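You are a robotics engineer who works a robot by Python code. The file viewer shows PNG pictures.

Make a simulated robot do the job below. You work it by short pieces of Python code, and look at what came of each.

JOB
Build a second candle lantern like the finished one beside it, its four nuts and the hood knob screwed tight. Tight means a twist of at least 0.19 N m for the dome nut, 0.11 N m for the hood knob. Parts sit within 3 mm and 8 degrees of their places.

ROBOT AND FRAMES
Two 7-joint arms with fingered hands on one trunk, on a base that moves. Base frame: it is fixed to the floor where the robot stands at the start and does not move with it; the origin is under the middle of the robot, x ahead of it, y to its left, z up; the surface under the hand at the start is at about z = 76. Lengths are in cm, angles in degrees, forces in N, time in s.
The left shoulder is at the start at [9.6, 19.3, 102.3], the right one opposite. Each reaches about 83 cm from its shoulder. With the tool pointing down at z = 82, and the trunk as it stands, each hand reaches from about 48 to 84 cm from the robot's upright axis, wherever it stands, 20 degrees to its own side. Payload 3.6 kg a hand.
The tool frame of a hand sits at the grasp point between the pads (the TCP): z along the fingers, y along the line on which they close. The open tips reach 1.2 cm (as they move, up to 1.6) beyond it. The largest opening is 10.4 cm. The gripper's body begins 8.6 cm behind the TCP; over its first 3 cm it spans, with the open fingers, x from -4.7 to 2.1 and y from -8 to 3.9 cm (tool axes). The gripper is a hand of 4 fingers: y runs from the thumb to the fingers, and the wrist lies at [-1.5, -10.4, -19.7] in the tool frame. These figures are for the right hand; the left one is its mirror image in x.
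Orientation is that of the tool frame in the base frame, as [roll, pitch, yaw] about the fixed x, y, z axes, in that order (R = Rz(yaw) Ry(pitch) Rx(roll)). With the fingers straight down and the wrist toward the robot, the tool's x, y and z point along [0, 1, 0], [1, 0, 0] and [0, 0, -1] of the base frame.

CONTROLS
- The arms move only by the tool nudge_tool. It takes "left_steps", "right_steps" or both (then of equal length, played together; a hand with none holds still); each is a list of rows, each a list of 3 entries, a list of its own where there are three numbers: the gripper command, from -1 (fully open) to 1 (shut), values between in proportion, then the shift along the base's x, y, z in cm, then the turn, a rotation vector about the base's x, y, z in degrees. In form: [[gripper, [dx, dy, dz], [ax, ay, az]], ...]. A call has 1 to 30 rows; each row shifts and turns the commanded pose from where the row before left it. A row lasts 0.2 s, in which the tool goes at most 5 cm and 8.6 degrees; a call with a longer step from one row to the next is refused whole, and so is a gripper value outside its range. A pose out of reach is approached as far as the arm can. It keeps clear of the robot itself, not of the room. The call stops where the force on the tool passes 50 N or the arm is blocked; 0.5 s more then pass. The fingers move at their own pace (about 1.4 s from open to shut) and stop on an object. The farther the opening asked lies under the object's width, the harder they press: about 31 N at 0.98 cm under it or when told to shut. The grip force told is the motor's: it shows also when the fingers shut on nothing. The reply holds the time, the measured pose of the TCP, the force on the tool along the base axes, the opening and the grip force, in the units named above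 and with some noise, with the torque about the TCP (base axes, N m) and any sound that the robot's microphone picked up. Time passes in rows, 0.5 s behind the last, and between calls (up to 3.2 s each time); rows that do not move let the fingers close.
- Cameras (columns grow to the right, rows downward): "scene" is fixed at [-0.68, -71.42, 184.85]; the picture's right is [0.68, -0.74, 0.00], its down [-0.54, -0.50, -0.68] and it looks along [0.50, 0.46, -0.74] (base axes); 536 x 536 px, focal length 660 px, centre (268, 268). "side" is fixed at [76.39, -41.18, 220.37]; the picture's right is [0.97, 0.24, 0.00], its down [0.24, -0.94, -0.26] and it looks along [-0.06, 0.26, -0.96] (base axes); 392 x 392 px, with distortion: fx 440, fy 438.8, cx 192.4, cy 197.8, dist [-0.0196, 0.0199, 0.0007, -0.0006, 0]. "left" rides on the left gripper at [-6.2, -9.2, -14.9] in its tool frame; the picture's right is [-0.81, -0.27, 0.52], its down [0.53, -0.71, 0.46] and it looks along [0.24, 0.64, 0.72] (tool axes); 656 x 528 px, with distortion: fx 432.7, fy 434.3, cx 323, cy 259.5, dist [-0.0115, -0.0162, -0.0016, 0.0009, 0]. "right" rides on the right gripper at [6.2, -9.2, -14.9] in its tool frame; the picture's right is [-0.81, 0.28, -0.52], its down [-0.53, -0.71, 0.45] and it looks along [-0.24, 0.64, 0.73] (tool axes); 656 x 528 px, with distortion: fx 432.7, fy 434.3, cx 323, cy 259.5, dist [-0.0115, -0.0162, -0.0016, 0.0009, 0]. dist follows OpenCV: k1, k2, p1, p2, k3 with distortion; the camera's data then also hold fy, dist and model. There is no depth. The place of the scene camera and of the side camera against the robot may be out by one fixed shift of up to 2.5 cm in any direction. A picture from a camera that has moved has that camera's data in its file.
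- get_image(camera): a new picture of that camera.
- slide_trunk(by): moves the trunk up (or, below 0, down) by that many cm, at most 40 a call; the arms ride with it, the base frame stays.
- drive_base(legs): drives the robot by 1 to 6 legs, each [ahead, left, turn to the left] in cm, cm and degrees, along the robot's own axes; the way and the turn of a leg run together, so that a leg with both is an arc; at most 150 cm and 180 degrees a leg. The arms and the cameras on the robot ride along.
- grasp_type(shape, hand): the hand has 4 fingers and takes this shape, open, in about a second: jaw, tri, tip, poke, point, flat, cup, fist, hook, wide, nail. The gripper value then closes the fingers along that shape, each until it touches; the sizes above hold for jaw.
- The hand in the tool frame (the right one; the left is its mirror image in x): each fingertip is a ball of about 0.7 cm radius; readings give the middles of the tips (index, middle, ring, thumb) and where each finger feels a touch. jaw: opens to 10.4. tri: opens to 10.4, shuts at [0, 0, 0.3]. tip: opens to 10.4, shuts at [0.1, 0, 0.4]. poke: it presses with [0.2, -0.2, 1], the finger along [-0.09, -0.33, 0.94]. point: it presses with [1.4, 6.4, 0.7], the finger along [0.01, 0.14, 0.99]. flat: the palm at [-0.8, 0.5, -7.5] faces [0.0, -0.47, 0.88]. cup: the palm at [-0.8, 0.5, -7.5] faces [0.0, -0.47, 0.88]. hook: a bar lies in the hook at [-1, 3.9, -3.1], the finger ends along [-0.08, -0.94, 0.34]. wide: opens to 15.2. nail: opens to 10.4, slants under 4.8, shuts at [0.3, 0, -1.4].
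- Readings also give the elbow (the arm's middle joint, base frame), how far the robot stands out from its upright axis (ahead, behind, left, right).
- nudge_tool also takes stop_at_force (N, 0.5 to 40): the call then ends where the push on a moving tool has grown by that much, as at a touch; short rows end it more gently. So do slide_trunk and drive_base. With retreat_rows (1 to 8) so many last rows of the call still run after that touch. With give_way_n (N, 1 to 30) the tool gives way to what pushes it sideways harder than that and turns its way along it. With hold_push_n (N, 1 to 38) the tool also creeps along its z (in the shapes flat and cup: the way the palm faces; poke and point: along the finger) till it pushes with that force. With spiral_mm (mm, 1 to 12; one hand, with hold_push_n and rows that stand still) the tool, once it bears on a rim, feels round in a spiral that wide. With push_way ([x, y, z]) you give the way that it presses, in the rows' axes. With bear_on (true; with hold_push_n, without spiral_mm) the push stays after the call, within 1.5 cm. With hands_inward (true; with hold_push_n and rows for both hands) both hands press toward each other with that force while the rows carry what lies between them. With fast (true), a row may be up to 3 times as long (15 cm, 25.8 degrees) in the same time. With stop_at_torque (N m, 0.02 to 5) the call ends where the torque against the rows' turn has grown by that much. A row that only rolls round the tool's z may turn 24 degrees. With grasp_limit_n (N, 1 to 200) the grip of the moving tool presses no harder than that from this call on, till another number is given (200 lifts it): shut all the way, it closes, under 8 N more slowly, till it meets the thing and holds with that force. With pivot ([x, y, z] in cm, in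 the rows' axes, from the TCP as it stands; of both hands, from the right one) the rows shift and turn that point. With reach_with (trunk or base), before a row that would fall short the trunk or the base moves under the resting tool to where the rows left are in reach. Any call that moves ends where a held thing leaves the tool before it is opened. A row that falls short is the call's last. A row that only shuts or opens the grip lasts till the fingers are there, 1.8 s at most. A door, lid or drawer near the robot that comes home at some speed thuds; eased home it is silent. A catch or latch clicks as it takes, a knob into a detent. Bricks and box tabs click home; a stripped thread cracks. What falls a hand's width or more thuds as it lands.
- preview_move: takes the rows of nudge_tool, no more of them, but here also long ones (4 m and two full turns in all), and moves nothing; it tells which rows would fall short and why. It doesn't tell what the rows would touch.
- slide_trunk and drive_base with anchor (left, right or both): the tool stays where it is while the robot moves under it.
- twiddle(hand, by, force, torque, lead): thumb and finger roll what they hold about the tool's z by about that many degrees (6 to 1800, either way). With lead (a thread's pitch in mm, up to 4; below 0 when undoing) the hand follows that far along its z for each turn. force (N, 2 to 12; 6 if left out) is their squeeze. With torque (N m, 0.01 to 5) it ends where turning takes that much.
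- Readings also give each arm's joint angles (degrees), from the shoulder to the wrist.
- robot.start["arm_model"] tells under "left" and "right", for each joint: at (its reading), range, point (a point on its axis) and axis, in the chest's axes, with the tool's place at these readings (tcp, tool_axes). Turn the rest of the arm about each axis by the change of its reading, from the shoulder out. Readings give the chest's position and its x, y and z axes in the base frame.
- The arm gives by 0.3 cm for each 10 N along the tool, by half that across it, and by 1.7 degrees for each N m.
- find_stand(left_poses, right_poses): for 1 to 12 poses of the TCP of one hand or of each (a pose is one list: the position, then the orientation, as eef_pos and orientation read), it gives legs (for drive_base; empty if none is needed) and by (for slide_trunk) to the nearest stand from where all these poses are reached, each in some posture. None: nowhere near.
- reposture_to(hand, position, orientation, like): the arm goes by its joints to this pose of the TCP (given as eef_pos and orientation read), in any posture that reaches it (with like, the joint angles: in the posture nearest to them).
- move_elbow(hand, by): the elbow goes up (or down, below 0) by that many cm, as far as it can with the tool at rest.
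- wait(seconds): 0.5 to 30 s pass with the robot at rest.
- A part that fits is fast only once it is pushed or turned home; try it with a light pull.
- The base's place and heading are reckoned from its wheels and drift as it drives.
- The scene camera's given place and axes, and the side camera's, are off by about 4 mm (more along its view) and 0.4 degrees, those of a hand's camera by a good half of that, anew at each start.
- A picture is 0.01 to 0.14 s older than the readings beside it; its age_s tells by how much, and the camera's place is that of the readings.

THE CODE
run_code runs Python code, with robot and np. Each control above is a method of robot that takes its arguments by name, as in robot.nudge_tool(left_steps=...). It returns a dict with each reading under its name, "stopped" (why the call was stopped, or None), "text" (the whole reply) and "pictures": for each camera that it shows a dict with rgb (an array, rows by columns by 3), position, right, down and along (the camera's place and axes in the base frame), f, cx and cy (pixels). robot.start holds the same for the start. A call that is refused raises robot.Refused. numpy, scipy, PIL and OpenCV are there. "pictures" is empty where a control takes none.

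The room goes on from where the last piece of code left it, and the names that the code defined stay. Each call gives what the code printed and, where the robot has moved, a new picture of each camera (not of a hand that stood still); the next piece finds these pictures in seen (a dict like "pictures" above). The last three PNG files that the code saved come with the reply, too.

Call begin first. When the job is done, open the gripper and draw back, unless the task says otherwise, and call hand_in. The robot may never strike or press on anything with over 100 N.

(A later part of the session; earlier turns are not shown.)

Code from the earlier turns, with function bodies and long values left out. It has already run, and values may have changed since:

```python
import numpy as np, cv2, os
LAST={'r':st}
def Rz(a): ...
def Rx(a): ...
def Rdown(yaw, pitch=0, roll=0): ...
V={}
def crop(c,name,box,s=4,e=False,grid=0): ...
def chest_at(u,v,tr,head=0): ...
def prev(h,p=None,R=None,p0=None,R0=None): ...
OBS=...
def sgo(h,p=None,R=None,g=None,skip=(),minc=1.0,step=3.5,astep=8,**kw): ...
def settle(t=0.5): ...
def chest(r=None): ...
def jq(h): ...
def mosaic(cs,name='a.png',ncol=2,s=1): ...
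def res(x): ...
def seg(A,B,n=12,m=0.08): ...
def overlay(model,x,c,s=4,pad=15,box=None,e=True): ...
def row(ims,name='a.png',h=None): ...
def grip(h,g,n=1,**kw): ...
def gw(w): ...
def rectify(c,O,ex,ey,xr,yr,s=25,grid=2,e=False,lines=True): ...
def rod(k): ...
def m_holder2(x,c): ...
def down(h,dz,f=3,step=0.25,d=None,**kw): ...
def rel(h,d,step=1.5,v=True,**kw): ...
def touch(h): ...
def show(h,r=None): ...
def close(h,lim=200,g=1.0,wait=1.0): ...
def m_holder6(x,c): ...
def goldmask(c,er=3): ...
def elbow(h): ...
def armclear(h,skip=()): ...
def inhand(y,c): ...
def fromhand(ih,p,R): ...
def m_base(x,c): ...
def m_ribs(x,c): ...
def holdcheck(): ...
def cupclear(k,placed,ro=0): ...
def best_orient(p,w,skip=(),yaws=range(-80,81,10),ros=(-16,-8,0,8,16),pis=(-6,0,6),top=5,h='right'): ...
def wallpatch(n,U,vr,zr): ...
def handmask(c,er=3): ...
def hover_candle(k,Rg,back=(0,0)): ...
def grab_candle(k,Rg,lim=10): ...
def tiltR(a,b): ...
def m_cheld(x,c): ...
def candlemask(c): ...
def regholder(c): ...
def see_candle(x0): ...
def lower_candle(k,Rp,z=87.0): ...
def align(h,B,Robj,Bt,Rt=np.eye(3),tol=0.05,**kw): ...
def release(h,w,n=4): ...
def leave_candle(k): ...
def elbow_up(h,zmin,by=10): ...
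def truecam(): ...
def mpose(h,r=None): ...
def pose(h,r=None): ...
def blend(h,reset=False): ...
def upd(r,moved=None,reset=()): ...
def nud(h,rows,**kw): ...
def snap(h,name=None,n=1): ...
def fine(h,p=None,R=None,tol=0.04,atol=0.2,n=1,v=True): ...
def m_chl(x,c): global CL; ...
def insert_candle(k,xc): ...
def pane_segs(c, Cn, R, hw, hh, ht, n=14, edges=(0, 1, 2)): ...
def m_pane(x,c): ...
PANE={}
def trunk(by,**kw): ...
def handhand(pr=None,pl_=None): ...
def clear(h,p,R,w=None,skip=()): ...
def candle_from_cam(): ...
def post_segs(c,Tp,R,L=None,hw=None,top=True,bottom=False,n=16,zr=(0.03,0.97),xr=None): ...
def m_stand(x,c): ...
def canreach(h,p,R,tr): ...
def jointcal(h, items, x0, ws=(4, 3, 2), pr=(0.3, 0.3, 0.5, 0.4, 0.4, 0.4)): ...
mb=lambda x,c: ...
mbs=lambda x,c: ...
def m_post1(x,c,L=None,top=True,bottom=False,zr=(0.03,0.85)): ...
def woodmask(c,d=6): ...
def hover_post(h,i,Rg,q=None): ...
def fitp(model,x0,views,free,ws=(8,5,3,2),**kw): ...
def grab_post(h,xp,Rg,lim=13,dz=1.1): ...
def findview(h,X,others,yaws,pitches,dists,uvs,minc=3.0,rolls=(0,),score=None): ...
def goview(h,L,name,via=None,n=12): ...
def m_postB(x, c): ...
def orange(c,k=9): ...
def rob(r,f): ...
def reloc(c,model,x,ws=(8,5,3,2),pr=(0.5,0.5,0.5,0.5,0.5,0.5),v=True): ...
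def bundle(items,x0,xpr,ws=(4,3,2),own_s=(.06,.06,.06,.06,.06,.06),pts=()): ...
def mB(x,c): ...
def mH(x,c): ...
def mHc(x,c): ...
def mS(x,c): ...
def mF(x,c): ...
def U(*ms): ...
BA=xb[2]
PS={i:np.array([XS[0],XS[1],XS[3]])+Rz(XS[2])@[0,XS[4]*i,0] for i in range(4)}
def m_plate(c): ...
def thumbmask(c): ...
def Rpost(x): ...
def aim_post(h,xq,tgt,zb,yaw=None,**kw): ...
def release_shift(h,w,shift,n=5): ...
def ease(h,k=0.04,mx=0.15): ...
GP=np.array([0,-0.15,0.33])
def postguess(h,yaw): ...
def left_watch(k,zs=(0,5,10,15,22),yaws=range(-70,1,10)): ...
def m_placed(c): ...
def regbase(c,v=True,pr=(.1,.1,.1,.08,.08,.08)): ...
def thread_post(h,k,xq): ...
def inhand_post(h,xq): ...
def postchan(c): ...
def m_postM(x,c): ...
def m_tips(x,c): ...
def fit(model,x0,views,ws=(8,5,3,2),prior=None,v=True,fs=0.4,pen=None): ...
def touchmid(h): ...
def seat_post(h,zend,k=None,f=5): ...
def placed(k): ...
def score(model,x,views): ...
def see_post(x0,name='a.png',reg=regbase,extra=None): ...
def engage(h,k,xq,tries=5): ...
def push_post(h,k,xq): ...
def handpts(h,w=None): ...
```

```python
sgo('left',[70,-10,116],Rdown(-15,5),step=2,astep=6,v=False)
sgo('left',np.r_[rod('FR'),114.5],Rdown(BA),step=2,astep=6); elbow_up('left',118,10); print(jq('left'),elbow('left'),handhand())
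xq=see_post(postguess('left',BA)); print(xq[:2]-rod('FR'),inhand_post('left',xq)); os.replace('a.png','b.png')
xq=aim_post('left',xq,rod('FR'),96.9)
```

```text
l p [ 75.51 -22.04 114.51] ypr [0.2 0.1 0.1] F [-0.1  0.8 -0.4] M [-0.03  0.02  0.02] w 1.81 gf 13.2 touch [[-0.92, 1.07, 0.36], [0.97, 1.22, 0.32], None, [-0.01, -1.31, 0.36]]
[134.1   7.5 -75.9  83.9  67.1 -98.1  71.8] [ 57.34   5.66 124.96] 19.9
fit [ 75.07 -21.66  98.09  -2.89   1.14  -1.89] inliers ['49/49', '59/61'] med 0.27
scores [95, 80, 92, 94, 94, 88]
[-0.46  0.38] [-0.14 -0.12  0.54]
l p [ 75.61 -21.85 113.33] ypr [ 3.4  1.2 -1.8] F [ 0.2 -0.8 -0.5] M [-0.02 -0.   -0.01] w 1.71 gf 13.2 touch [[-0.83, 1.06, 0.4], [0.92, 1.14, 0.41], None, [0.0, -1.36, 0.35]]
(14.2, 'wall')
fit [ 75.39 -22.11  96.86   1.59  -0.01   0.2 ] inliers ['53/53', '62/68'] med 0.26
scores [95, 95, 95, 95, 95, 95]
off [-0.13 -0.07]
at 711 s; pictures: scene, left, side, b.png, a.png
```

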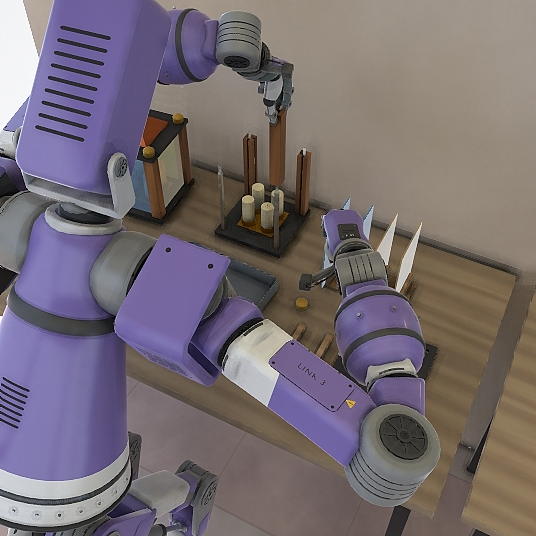

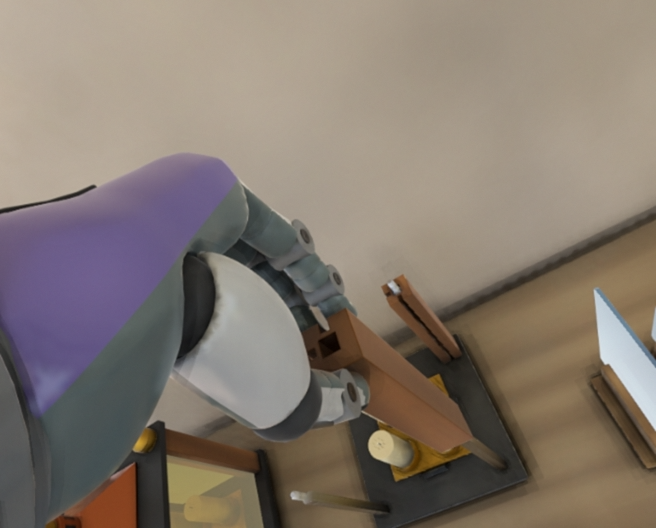

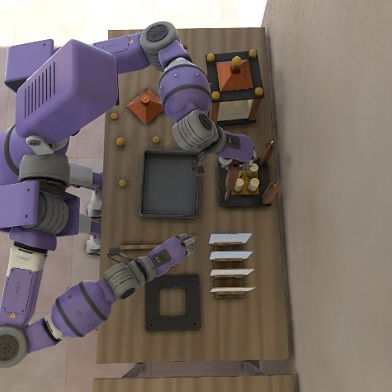

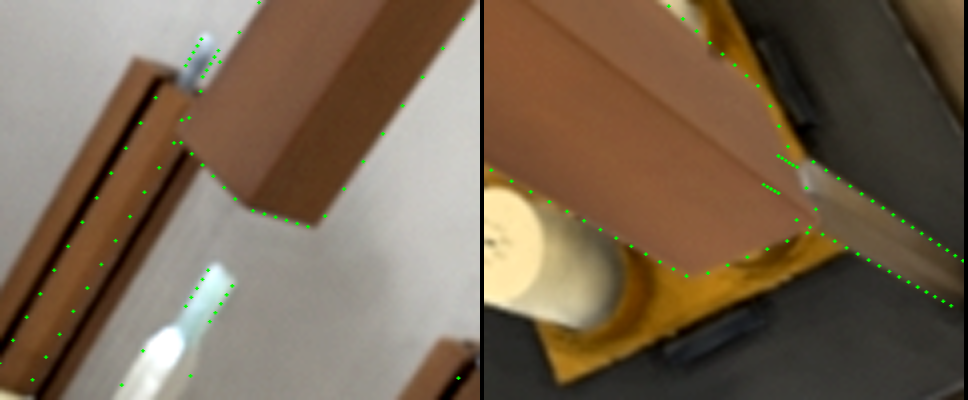

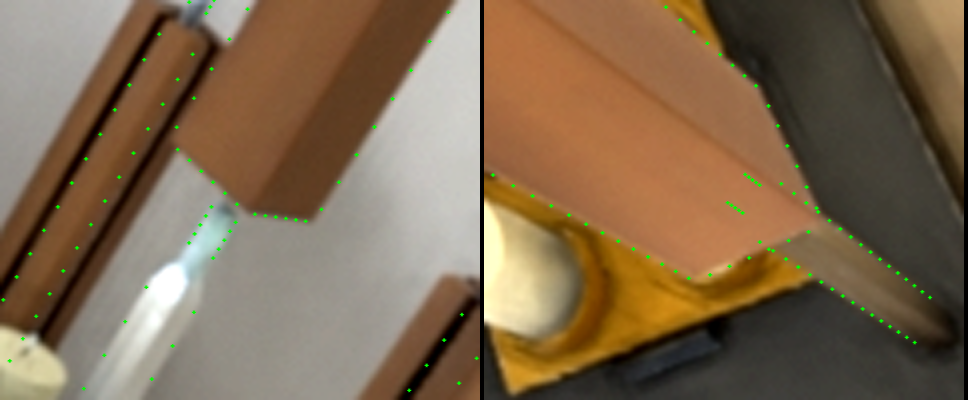

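```python
xe=engage('left','FR',xq)
ok=xe is not None and push_post('left','FR',xe); print(ok,armclear('left'))
if ok:
    release_shift('left',3.3,[-0.1,0,0])
    r=down('left',5.5,3,0.4,d=[0,0,1]); rel('left',[-2,1,6]); placed('FR')
    sgo('left',[68,0,108],Rdown(-15,5),v=False); print(jq('left'))
    Rg=Rdown(0); sgo('left',[63,24,104],Rg,g=gw(3.5),v=False); print(jq('left'),elbow('left'))
    PS[3][2]=94.0
    xp=hover_post('left',3,Rg); print(jq('left'),armclear('left'))
    print(clear('left',np.r_[xp[:2],92.9]-Rg@GP,Rg,None,('p3',)),prev('left',np.r_[xp[:2],93.2],Rg)[:100])
```

```text
fit [ 75.4  -22.11  96.86   1.58  -0.01   0.2 ] inliers ['53/53', '62/68'] med 0.26
scores [97, 97, 97, 97, 97, 97]
off [-0.13 -0.07]
foot 95.24094753476021
l p [ 75.75 -21.76 109.46] ypr [ 3.4  1.1 -1.7] F [-0.5  0.   0.1] M [-0.02  0.01 -0.01] w 1.71 gf 13.1 touch [[-0.87, 0.99, 0.34], [0.86, 1.14, 0.37], None, [0.02, -1.32, 0.33]]
centre by [-0.09 -0.28 -1.5 ]
l p [ 75.65 -22.01 107.96] ypr [ 3.4  1.2 -1.8] F [-1.1 -0.3 -1. ] M [0. 0. 0.] w 1.76 gf 12.8 touch [[-0.96, 1.04, 0.36], [0.91, 1.09, 0.27], None, [0.0, -1.33, 0.25]]
   >> stopped in row 14 (left hand): the force on the tool changed by as much as was asked; 
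l p [ 75.62 -22.03 104.36] ypr [ 3.4  1.1 -2. ] F [-0.4  2.9 -1.7] M [ 0.02  0.01 -0.01] w 1.75 gf 13.2 touch [[-0.87, 1.05, 0.43], [0.87, 1.1, 0.24], None, [-0.06, -1.26, 0.25]]
l p [ 75.65 -21.82  99.45] ypr [ 3.4  1.2 -2.1] F [0.8 2.  1.4] M [ 0.02 -0.01 -0.01] w 1.76 gf 12.7 touch [[-0.72, 1.07, 0.49], [1.06, 1.14, 0.35], None, [-0.01, -1.33, 0.31]]
l p [ 75.66 -21.72  94.85] ypr [ 3.4  1.2 -2.1] F [ 0.   0.1 -0.9] M [ 0.03 -0.03 -0.02] w 1.76 gf 12.9 touch [[-0.75, 1.12, 0.36], [0.98, 1.15, 0.28], None, [-0.01, -1.3, 0.31]]
   >> stopped in row 12 (left hand): the force on the tool changed by as much as was asked; 
l p [ 75.61 -21.75  94.13] ypr [ 3.3  1.2 -2.2] F [1.  1.1 0.9] M [ 0.   -0.02  0.02] w 1.66 gf 12.4 touch [[-0.84, 1.13, 0.33], [1.02, 1.12, 0.43], None, [0.02, -1.35, 0.31]]
foot z 77.65379013904099
True (13.6, 'fin')
l p [ 75.51 -21.75  94.13] ypr [ 3.3  1.2 -2.2] F [ 0.1 -0.3 -0.3] M [-0.01 -0.03 -0.01] w 3.02 gf 0.0 
l p [ 75.49 -21.76  99.51] ypr [ 3.3  1.2 -2.2] F [-0.4  0.   0.2] M [-0.01 -0.02 -0.02] w 3.02 gf 0.0 
l p [ 73.49 -20.76 105.48] ypr [ 3.3  1.2 -2.2] F [-0.2 -0.4 -0.9] M [ 0.03 -0.01  0.01] w 3.03 gf 0.2 
[119.1  58.8 -69.  129.1  69.7 -82.2  54.6]
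[109.1  97.5 -66.4 123.2  81.9 -68.2  28.4] [ 26.18  35.95 117.79]
l p [ 62.99  26.25 101.27] ypr [ 0.1 -0.   0. ] F [-0.2  1.3 -0.6] M [ 0.   -0.02 -0.01] w 3.24 gf 0.0 
fit [62.83 26.19  0.17] inliers ['47/52'] med 0.11
l p [62.96 26.18 96.75] ypr [ 0.1 -0.1  0. ] F [-0.3  0.5 -0.3] M [0. 0. 0.] w 3.24 gf 0.1 
fit [62.81 26.17  0.6 ] inliers ['32/40'] med 0.12
[107.7 100.4 -80.3 122.2  75.  -54.4  27.3] (21.6, 'p3')
(1.4, 'fin') every row is in reach
left fingertips at the last pose, as now bent (base frame): [[56.1, 41.8, 92.6
at 751 s; pictures: scene, left, side, a.png
```

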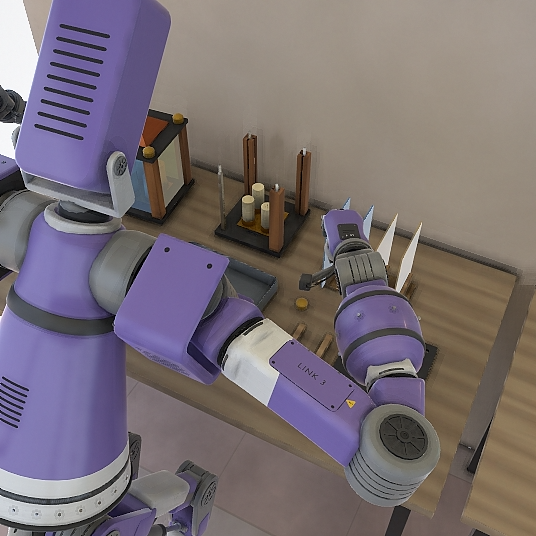

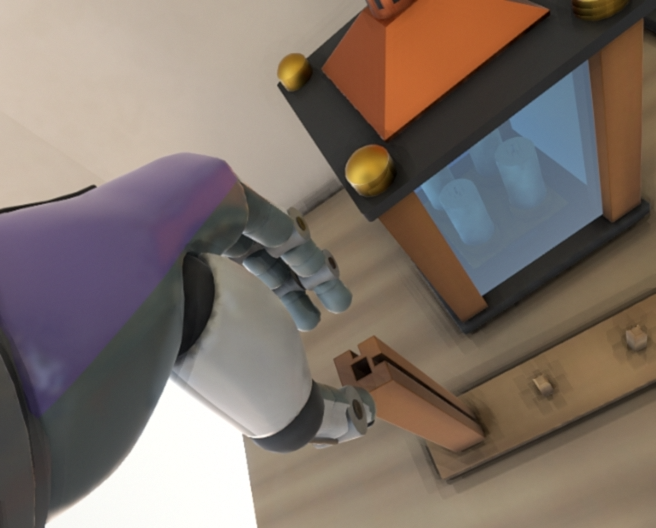

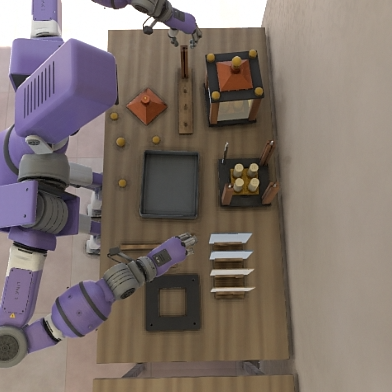

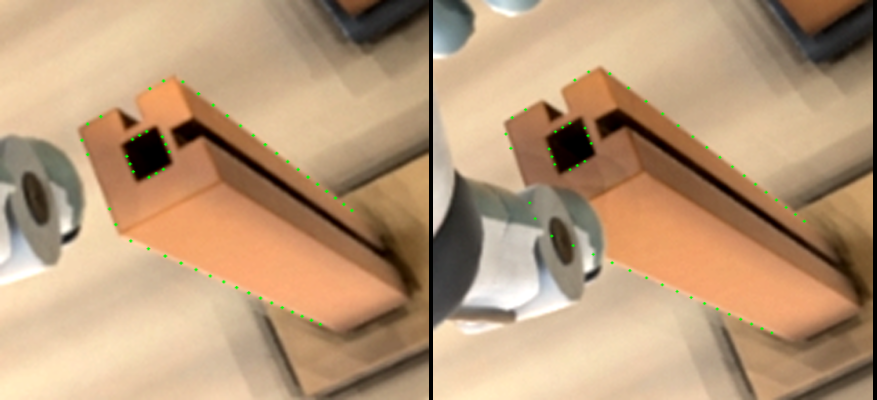

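```python
ok=grab_post('left',xp,Rg)
if ok:
    OBS.pop('p3')
    sgo('left',[62,20,108],Rdown(-5,3),step=2.5,v=False); print(jq('left'))
    sgo('left',[63,8,115],Rdown(-5,5),step=2.5,v=False); print(jq('left'))
    oth=[(np.r_[rod('FL'),z],Rdown(0)) for z in(116,111,106,101,94)]
    L=findview('right',np.r_[rod('FL'),96],oth,range(30,91,10),(0,10,20,30),(38,42,46,50),[(190,230),(170,200),(210,180)],minc=4)
    rel('right',[0,0,4],v=False); goview('right',L,'C2',n=30)
    sgo('left',np.r_[rod('FL'),114.5],Rdown(BA),step=2,astep=6); elbow_up('left',118,10); print(jq('left'),elbow('left'),handhand())
    xq=see_post(postguess('left',BA)); print(xq[:2]-rod('FL'),inhand_post('left',xq))
    xq=aim_post('left',xq,rod('FL'),96.9)
```

```text
l p [63.   26.17 93.25] ypr [-0.  0.  0.] F [-0.1 -0.3 -1.1] M [-0.02 -0.03  0.01] w 3.24 gf 0.1 
l p [63.   26.17 93.25] ypr [-0.  0.  0.] F [ 0.1 -0.3  0.2] M [-0.02 -0.01 -0.01] w 1.54 gf 12.6 touch [[-0.87, 1.04, 0.54], [0.88, 1.14, 0.45], None, [0.08, -1.42, 0.24]]
l p [62.94 26.18 97.29] ypr [-0.1  0.   0.1] F [ 0.3  0.  -0.3] M [ 0.01  0.01 -0.03] w 1.55 gf 12.9 touch [[-0.77, 1.1, 0.37], [0.88, 1.01, 0.41], None, [0.02, -1.4, 0.29]]
[113.4  96.  -61.8 128.3  85.8 -72.4  29.6]
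[130.9  70.8 -61.7 131.1  84.7 -93.2  53.9]
r p [ 65.06 -28.29  99.29] ypr [40.  29.9 -0. ] F [-0.  -0.5 -0.2] M [ 0.04 -0.02 -0.01] w 2.8 gf 0.1 
(40, 30, 0, 38, (210, 180), 8.8, 9.8) [ 134.8   82.  -118.6  141.6   28.8  -23.7   58.2] [ 35.05 -64.45 116.66]
l p [ 75.51  -8.42 114.48] ypr [0.2 0.1 0. ] F [ 0.9 -0.8 -1.1] M [-0.01 -0.02 -0.02] w 1.74 gf 13.0 touch [[-0.78, 1.0, 0.41], [0.95, 1.14, 0.23], None, [-0.02, -1.4, 0.34]]
[131.3  30.2 -72.3  99.4  69.8 -97.7  64.3] [ 54.94  17.58 123.29] 20.1
fit [75.34 -7.82 98.24 -1.76  0.22 -1.72] inliers ['34/50', '52/64'] med 0.54
scores [68, 70, 51, 55, 70, 68]
[-0.13  0.62] [ 0.12 -0.11  0.35]
l p [ 75.65  -8.53 113.13] ypr [ 2.2  0.3 -1.7] F [ 0.5 -0.1 -0.3] M [ 0.02 -0.03 -0.02] w 1.75 gf 12.7 touch [[-0.79, 0.96, 0.38], [0.73, 1.16, 0.28], None, [0.02, -1.41, 0.27]]
(14.0, 'wall')
fit [75.57 -8.55 96.86 -1.3   0.01  0.08] inliers ['55/55', '61/64'] med 0.28
scores [96, 95, 96, 96, 95, 96]
off [ 0.1  -0.11]
at 769 s; pictures: scene, right, left, side, a.png
```

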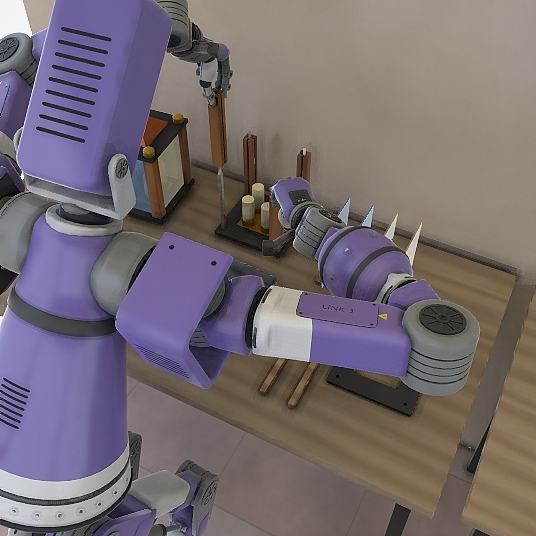

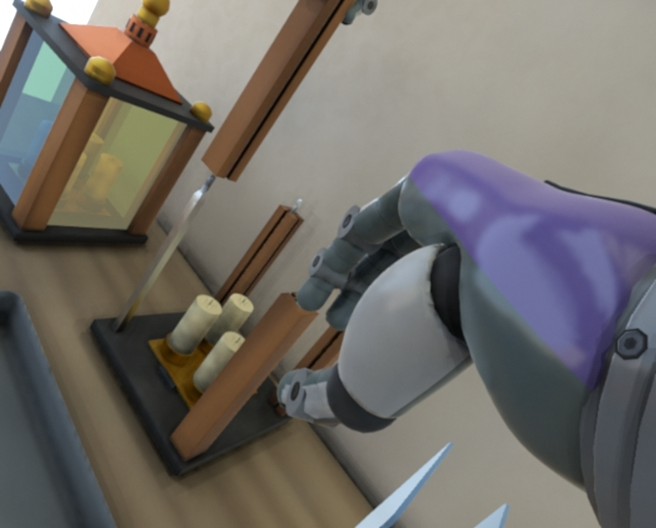

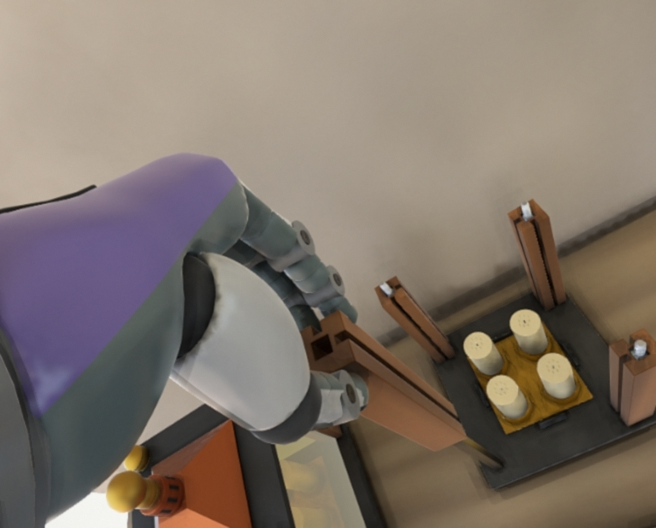

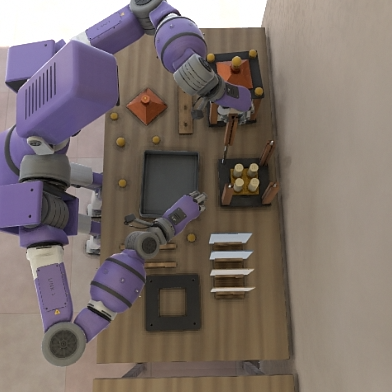

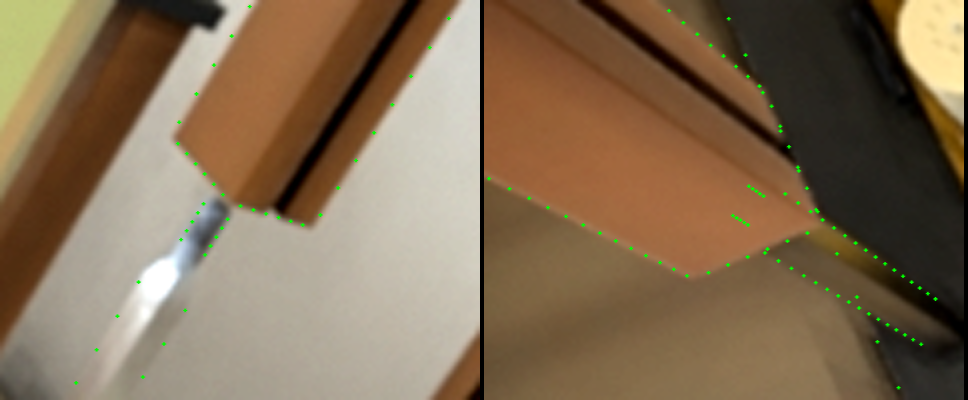

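```python
xe=engage('left','FL',xq); ok=xe is not None and push_post('left','FL',xe)
print(ok)
if ok:
    release_shift('left',3.3,[-0.1,0,0]); down('left',5.5,3,0.4,d=[0,0,1]); rel('left',[-2,1,6]); placed('FL')
show('left')
```

```text
fit [75.58 -8.55 96.85 -1.22  0.01  0.08] inliers ['55/55', '61/64'] med 0.28
scores [98, 98, 98, 98, 98, 98]
off [ 0.1  -0.11]
foot 95.26480495470298
l p [ 75.61  -8.42 109.31] ypr [ 2.2  0.4 -1.6] F [ 0.2 -0.3 -0.9] M [ 0.05 -0.    0.  ] w 1.75 gf 13.0 touch [[-0.86, 1.02, 0.38], [0.78, 1.09, 0.3], None, [-0.04, -1.38, 0.33]]
centre by [ 0.03 -0.02 -1.5 ]
l p [ 75.6   -8.42 107.83] ypr [ 2.1  0.4 -1.6] F [-1.2  0.2  0.1] M [0.   0.   0.02] w 1.71 gf 12.9 touch [[-0.88, 0.96, 0.49], [0.94, 0.98, 0.28], None, [-0.1, -1.45, 0.29]]
l p [ 75.62  -8.44 102.83] ypr [ 2.1  0.4 -1.6] F [ 0.   0.4 -1.2] M [-0.01 -0.02  0.03] w 1.66 gf 12.9 touch [[-0.93, 1.05, 0.49], [0.89, 0.93, 0.32], None, [-0.04, -1.46, 0.32]]
l p [75.63 -8.44 97.88] ypr [ 2.1  0.5 -1.6] F [-1.1  0.6  0.5] M [ 0.01  0.03 -0.03] w 1.57 gf 12.6 touch [[-0.86, 0.84, 0.43], [0.8, 1.0, 0.27], None, [0.13, -1.38, 0.34]]
l p [75.6  -8.44 94.57] ypr [ 2.1  0.5 -1.6] F [-0.6  0.1 -0.3] M [0.   0.05 0.  ] w 1.58 gf 12.8 touch [[-0.81, 0.98, 0.45], [0.78, 0.96, 0.33], None, [-0.14, -1.37, 0.36]]
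   >> stopped in row 10 (left hand): the force on the tool changed by as much as was asked; 
l p [75.68 -8.41 93.81] ypr [ 2.1  0.5 -1.6] F [-0.3  0.4  0. ] M [0.01 0.03 0.  ] w 1.63 gf 12.6 touch [[-0.79, 1.01, 0.43], [0.84, 1.05, 0.34], None, [-0.02, -1.41, 0.23]]
foot z 77.52921981881202
True
l p [75.58 -8.41 93.84] ypr [ 2.1  0.5 -1.6] F [-0.2 -0.2  0.2] M [ 0.   -0.02 -0.02] w 3.28 gf 0.0 
l p [75.61 -8.42 99.33] ypr [ 2.1  0.5 -1.6] F [ 0.4 -0.5  0. ] M [0.07 0.   0.01] w 3.28 gf 0.0 
l p [ 73.61  -7.43 105.33] ypr [ 2.1  0.5 -1.6] F [0.3 0.2 0.6] M [-0.02  0.03 -0.02] w 3.28 gf 0.0 
l p [ 73.61  -7.43 105.33] ypr [ 2.1  0.5 -1.6] F [0.3 0.2 0.6] M [-0.02  0.03 -0.02] w 3.28 gf 0.0
at 799 s; pictures: scene, left, side, a.png
```

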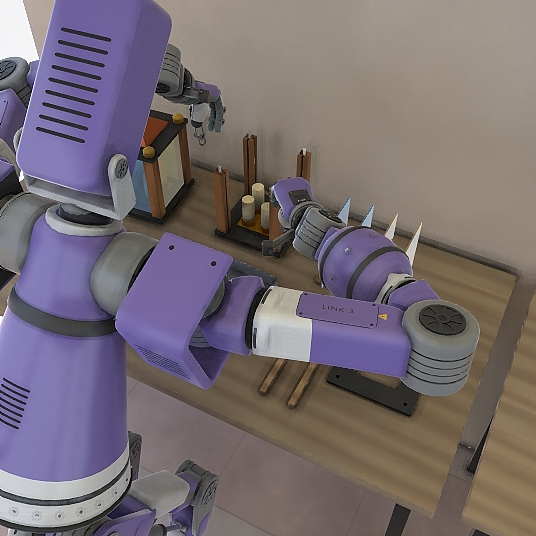

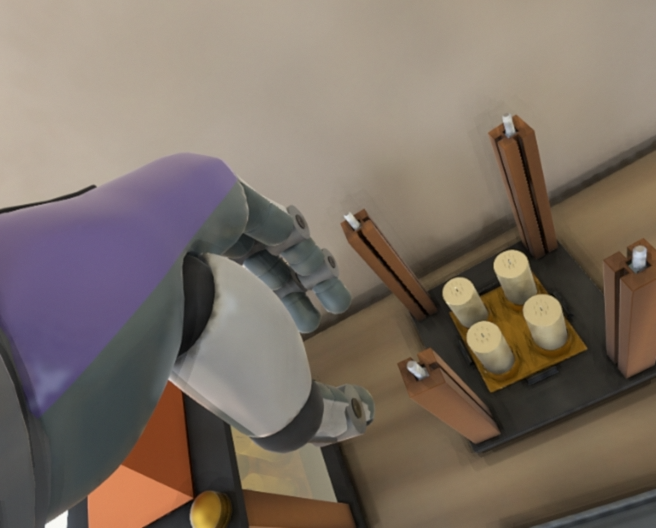

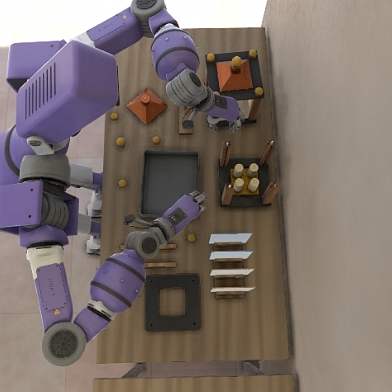

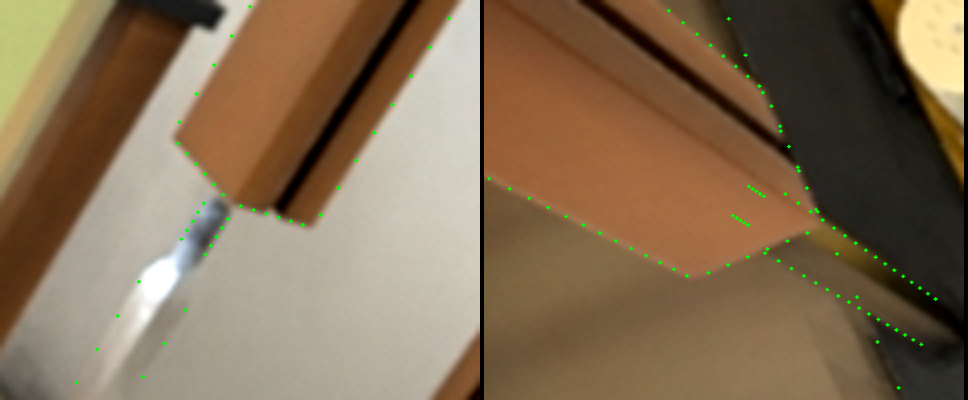

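```python
import inspect
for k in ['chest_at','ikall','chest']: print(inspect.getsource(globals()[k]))
print(LAST['r']['text'])
print(chest(), chest_at(20.56,-14.63,0))
```

```text
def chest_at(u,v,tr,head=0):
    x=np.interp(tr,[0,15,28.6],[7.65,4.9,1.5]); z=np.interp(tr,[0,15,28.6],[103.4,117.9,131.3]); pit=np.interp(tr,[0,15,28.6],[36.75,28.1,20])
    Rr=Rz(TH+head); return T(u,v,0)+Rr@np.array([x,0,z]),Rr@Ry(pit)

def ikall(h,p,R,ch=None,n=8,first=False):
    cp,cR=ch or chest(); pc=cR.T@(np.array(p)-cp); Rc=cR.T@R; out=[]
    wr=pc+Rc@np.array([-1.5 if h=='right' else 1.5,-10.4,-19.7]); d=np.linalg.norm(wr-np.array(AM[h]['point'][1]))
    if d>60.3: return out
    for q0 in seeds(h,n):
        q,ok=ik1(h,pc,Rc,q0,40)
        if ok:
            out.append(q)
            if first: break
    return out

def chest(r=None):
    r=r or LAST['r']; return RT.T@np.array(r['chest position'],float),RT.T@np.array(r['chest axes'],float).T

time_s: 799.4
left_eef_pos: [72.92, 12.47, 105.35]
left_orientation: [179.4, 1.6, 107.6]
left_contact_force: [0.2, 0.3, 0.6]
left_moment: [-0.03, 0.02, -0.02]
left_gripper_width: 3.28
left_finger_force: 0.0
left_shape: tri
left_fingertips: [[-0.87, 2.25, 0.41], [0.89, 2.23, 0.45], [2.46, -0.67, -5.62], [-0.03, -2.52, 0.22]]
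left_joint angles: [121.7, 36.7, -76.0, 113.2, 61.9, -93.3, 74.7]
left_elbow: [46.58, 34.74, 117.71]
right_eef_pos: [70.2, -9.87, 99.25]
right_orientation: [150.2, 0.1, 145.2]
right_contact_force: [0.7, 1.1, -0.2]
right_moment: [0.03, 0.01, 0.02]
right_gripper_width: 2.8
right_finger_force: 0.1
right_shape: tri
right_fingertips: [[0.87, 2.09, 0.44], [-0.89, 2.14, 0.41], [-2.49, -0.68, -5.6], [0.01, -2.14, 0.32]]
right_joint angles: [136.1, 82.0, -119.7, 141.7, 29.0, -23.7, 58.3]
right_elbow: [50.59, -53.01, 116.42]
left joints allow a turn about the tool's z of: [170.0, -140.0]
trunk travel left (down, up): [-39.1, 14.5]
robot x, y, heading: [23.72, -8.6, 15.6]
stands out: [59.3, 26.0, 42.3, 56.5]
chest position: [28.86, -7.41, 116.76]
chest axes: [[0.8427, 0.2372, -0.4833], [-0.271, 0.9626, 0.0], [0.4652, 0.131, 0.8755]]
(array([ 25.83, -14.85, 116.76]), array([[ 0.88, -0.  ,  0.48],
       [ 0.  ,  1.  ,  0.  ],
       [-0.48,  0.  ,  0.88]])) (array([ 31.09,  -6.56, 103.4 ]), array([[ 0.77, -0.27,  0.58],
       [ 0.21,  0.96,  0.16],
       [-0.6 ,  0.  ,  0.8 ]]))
at 799 s; pictures: none, as the robot has not moved
```

```python
import time
t0=time.time()
PC={'B':(89.1,-15.19,0),'F':(75.5,-15.25,0),'R':(82.33,-22.02,90),'L':(82.27,-8.42,90)}
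def reachtab(h,poses,trs=(6,14,22)):
    out=[]
    for tr in trs: out.append(''.join(str(canreach(h,p,R,tr)) for p,R in poses))
    return out
for ro in(0,-10,-20):
    for i in range(4):
        print('pick',i,ro,reachtab('right',[([75.6,PANE[i][1],z],Rdown(90,0,ro)) for z in(91,112)]))
    for k,(u,v,y) in PC.items():
        print('place',k,ro,reachtab('right',[([u,v,z],Rdown(y,0,ro)) for z in(92,112)]))
    print(time.time()-t0)
```

```text
pick 0 0 ['11', '11', '11']
pick 1 0 ['11', '11', '11']
pick 2 0 ['11', '11', '11']
pick 3 0 ['10', '11', '11']
place B 0 ['11', '11', '11']
place F 0 ['11', '11', '11']
place R 0 ['11', '11', '11']
place L 0 ['10', '10', '00']
1.4436707496643066
pick 0 -10 ['11', '11', '11']
pick 1 -10 ['11', '11', '11']
pick 2 -10 ['11', '11', '11']
pick 3 -10 ['11', '11', '11']
place B -10 ['11', '11', '11']
place F -10 ['11', '11', '11']
place R -10 ['11', '11', '11']
place L -10 ['11', '11', '11']
3.413403034210205
pick 0 -20 ['11', '11', '11']
pick 1 -20 ['11', '11', '11']
pick 2 -20 ['11', '11', '11']
pick 3 -20 ['11', '11', '11']
place B -20 ['11', '11', '11']
place F -20 ['10', '10', '11']
place R -20 ['11', '11', '11']
place L -20 ['11', '11', '11']
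6.108506917953491
at 799 s; pictures: none, as the robot has not moved
```

```python
a=snap('right','A0',3); b=snap('left','A1',3)
row([crop(a,None,[0,0,656,528],1),crop(b,None,[0,0,656,528],1)],'a.png')
ims=[]
for k in('FL','FR','BL','BR'):
    q=rod(k); ims.append(rectify(b,[0,0,94.5],[0,-1,0],[-1,0,0],(-q[1]-2,-q[1]+2),(-q[0]-2,-q[0]+2),s=70,grid=1,e=False,lines=False))
row(ims,'b.png')
```

```text
at 799 s; pictures: a.png, b.png
```

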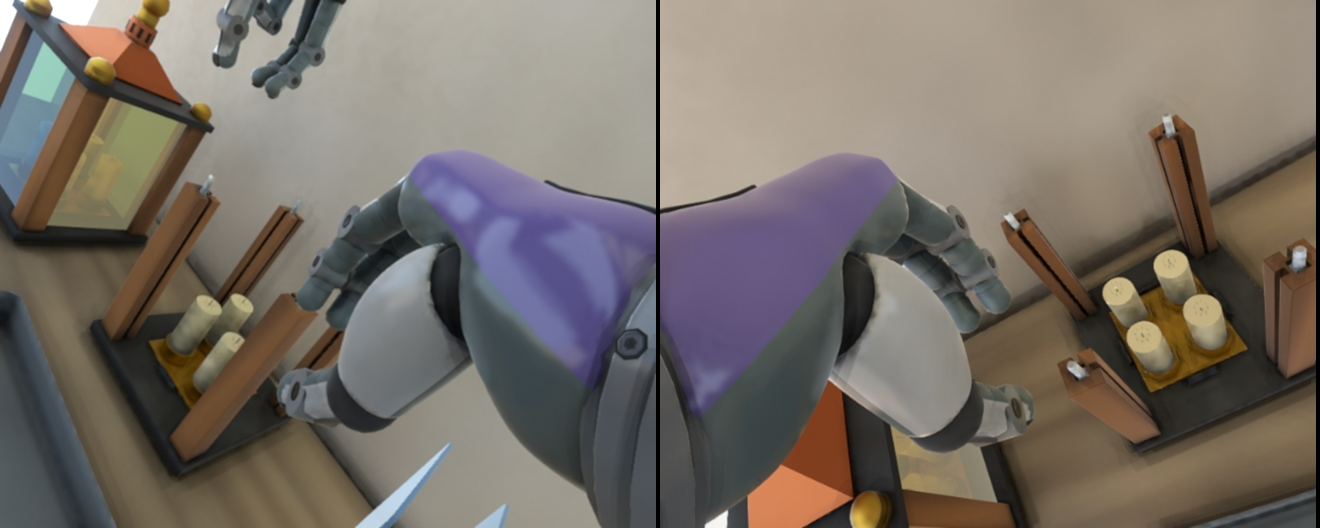

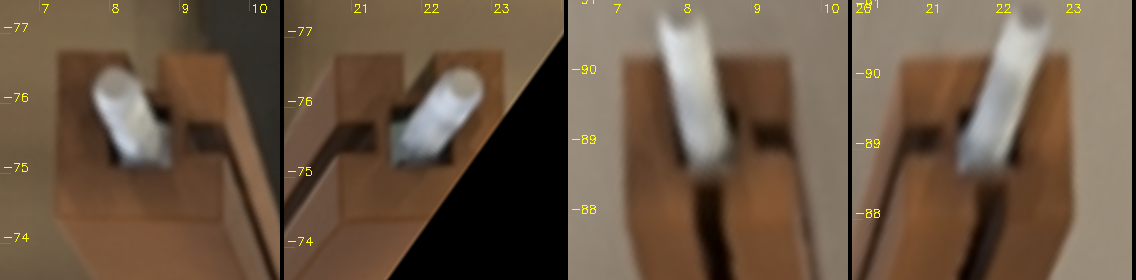

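```python
sgo('right',[68,-33,104],Rdown(60,15,0))
settle(); snap('right','N0',2)
sgo('right',[75.6,-36.0,102],Rdown(90,0,0),g=gw(2.6)); settle(); snap('right','N1',2); print(jq('right'),elbow('right'),armclear('right'))
mosaic(['N0','N1'])
```

```text
r p [ 68.   -32.99 103.99] ypr [60. 15.  0.] F [ 0.2 -0.7  0.2] M [ 0.02 -0.03  0.03] w 2.8 gf 0.1 
r p [ 75.59 -36.02 101.96] ypr [90.   0.1  0. ] F [ 0.5 -0.4 -0.3] M [-0.03 -0.01  0.  ] w 2.63 gf 0.0 
[ 136.8   49.  -108.5   75.1  137.2  -74.2  -71.1] [ 49.27 -55.81 121.99] (17.0, 'wall')
at 803 s; pictures: scene, right, side, a.png
```

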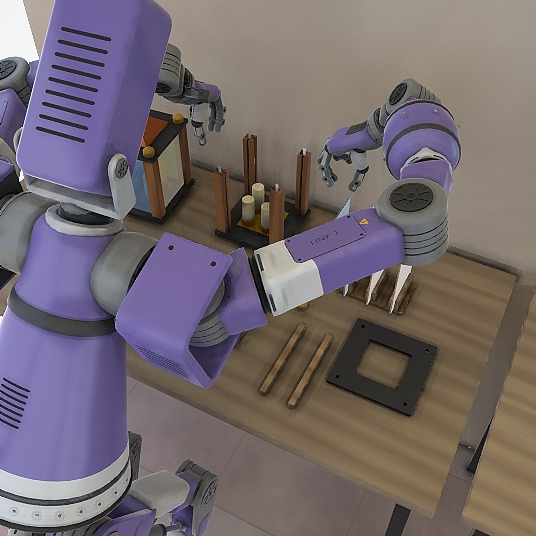

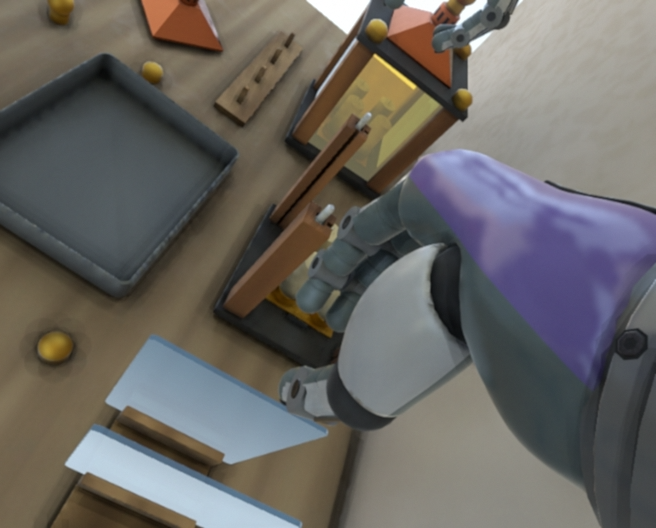

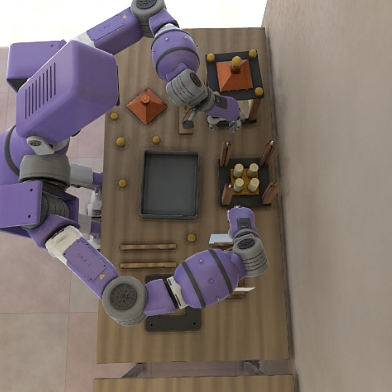

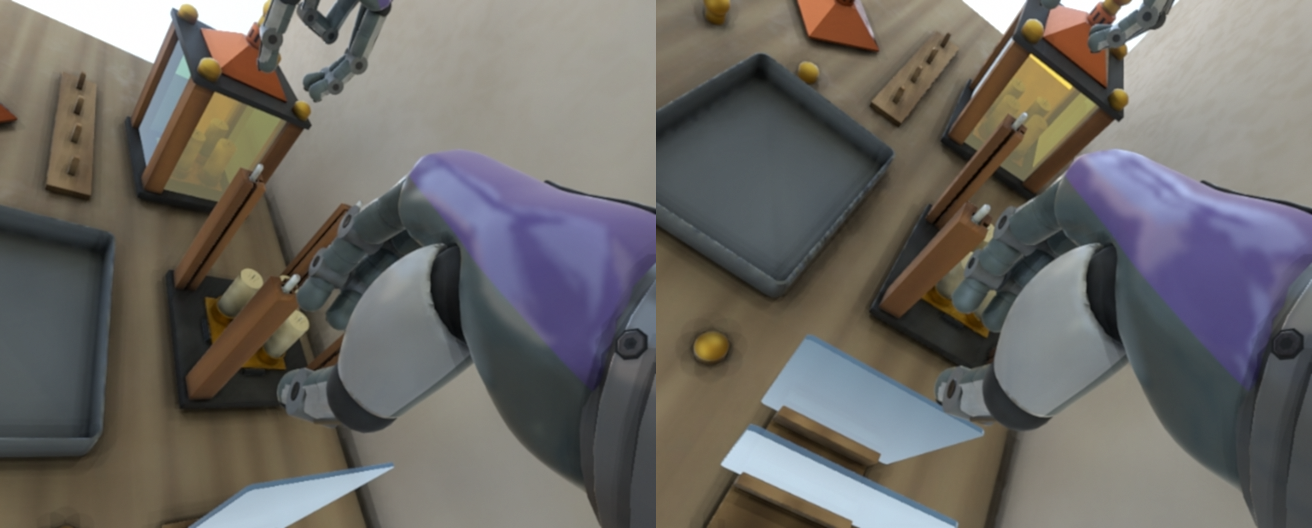

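```python
sgo('right',[79,-46,104],Rdown(80,0,0)); settle(); snap('right','N2',2)
def m_pane2(x,c):
    u,v,z1,hw,a,ln,hh,ht=x; R=Rz(a)@Rx(ln); Cn=np.array([u,v,z1])-R[:,2]*hh
    out=[(s_,'edge','rgb') for s_ in pane_segs(c,Cn,R,hw,hh,ht)]
    cp=np.array(c['position']); side=np.sign((cp-Cn)@R[:,1])
    m=Cn+R[:,2]*hh+R[:,1]*ht*side; out.append((seg(m-R[:,0]*hw,m+R[:,0]*hw,12),'edge','rgb'))
    m=Cn-R[:,2]*hh+R[:,1]*ht*side
    for sg in(1,-1): out.append((seg(m+sg*R[:,0]*hw,m+sg*R[:,0]*(hw-1.0),3,0.2),'edge','rgb'))
    return out
for n in('N0','N1','N2'): thumbmask(V[n])
x0=np.r_[75.6,-36.0,93.5,6.09,0.3,0,8.3,0.15]
x=fitp(m_pane2,x0,['N0','N1','N2'],[0,1,2,3,4,5],ws=(8,5,3))
x=fitp(m_pane2,x,['N0','N1','N2'],[0,1,2,3,4,5,6,7],ws=(3,2,2))
row([overlay(m_pane2,x,n,3) for n in('N1','N2')],h=500); xp0=x
```

```text
r p [ 79.01 -45.97 104.07] ypr [80. -0.  0.] F [0.3 0.6 0.1] M [ 0.03 -0.03  0.01] w 2.63 gf 0.0 
fit [ 75.65 -35.97  93.68   6.02  -0.17  -0.01] inliers ['42/42', '56/56', '36/60'] med 0.31
fit [ 75.66 -35.97  93.69   6.02  -0.19   0.16   8.4    0.15] inliers ['45/45', '56/56', '34/48'] med 0.22
at 805 s; pictures: scene, right, side, a.png
```

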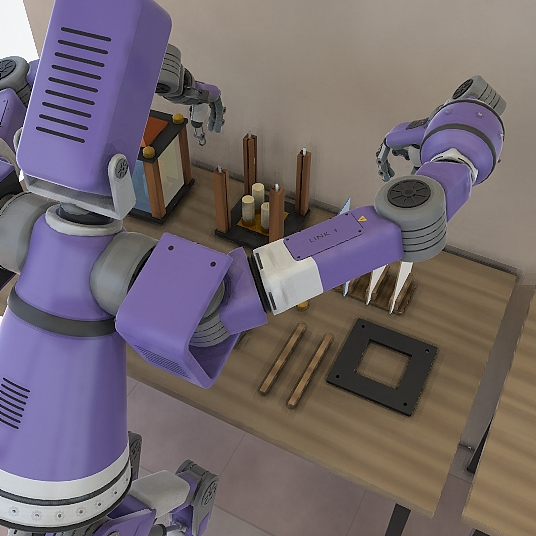

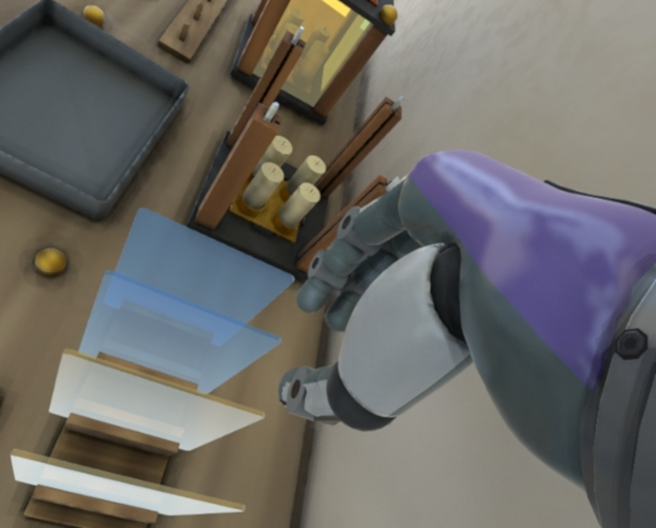

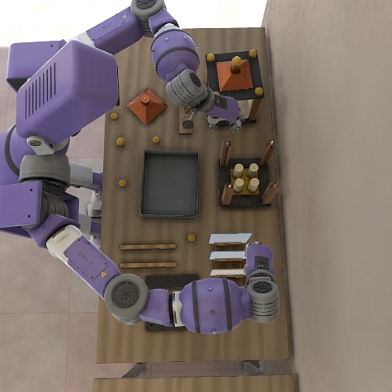

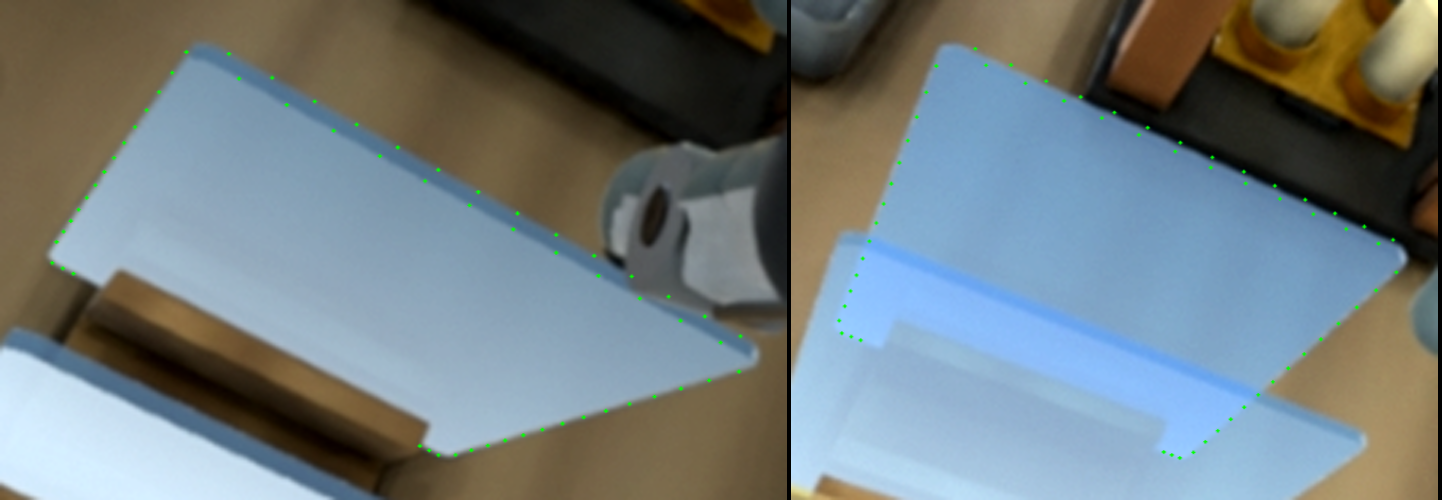

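```python
sgo('left',[76,-4,103],Rdown(-20,0,0)); settle(); snap('left','T0',3)
sgo('left',[84,-6,104],Rdown(-30,0,0)); settle(); snap('left','T1',3); print(jq('left'),elbow('left'))
mosaic(['T0','T1'])
```

```text
l p [ 75.99  -3.98 103.01] ypr [-20.  -0.   0.] F [ 0.3 -0.3  0. ] M [-0.02  0.03  0.02] w 3.28 gf 0.0 
l p [ 83.98  -6.01 103.96] ypr [-30.  -0.   0.] F [ 0.8 -0.2  0.4] M [ 0.01  0.02 -0.02] w 3.28 gf 0.1 
[117.9  33.6 -73.9  83.   75.3 -70.1  19.1] [ 54.81  19.4  116.23]
at 808 s; pictures: scene, left, side, a.png
```

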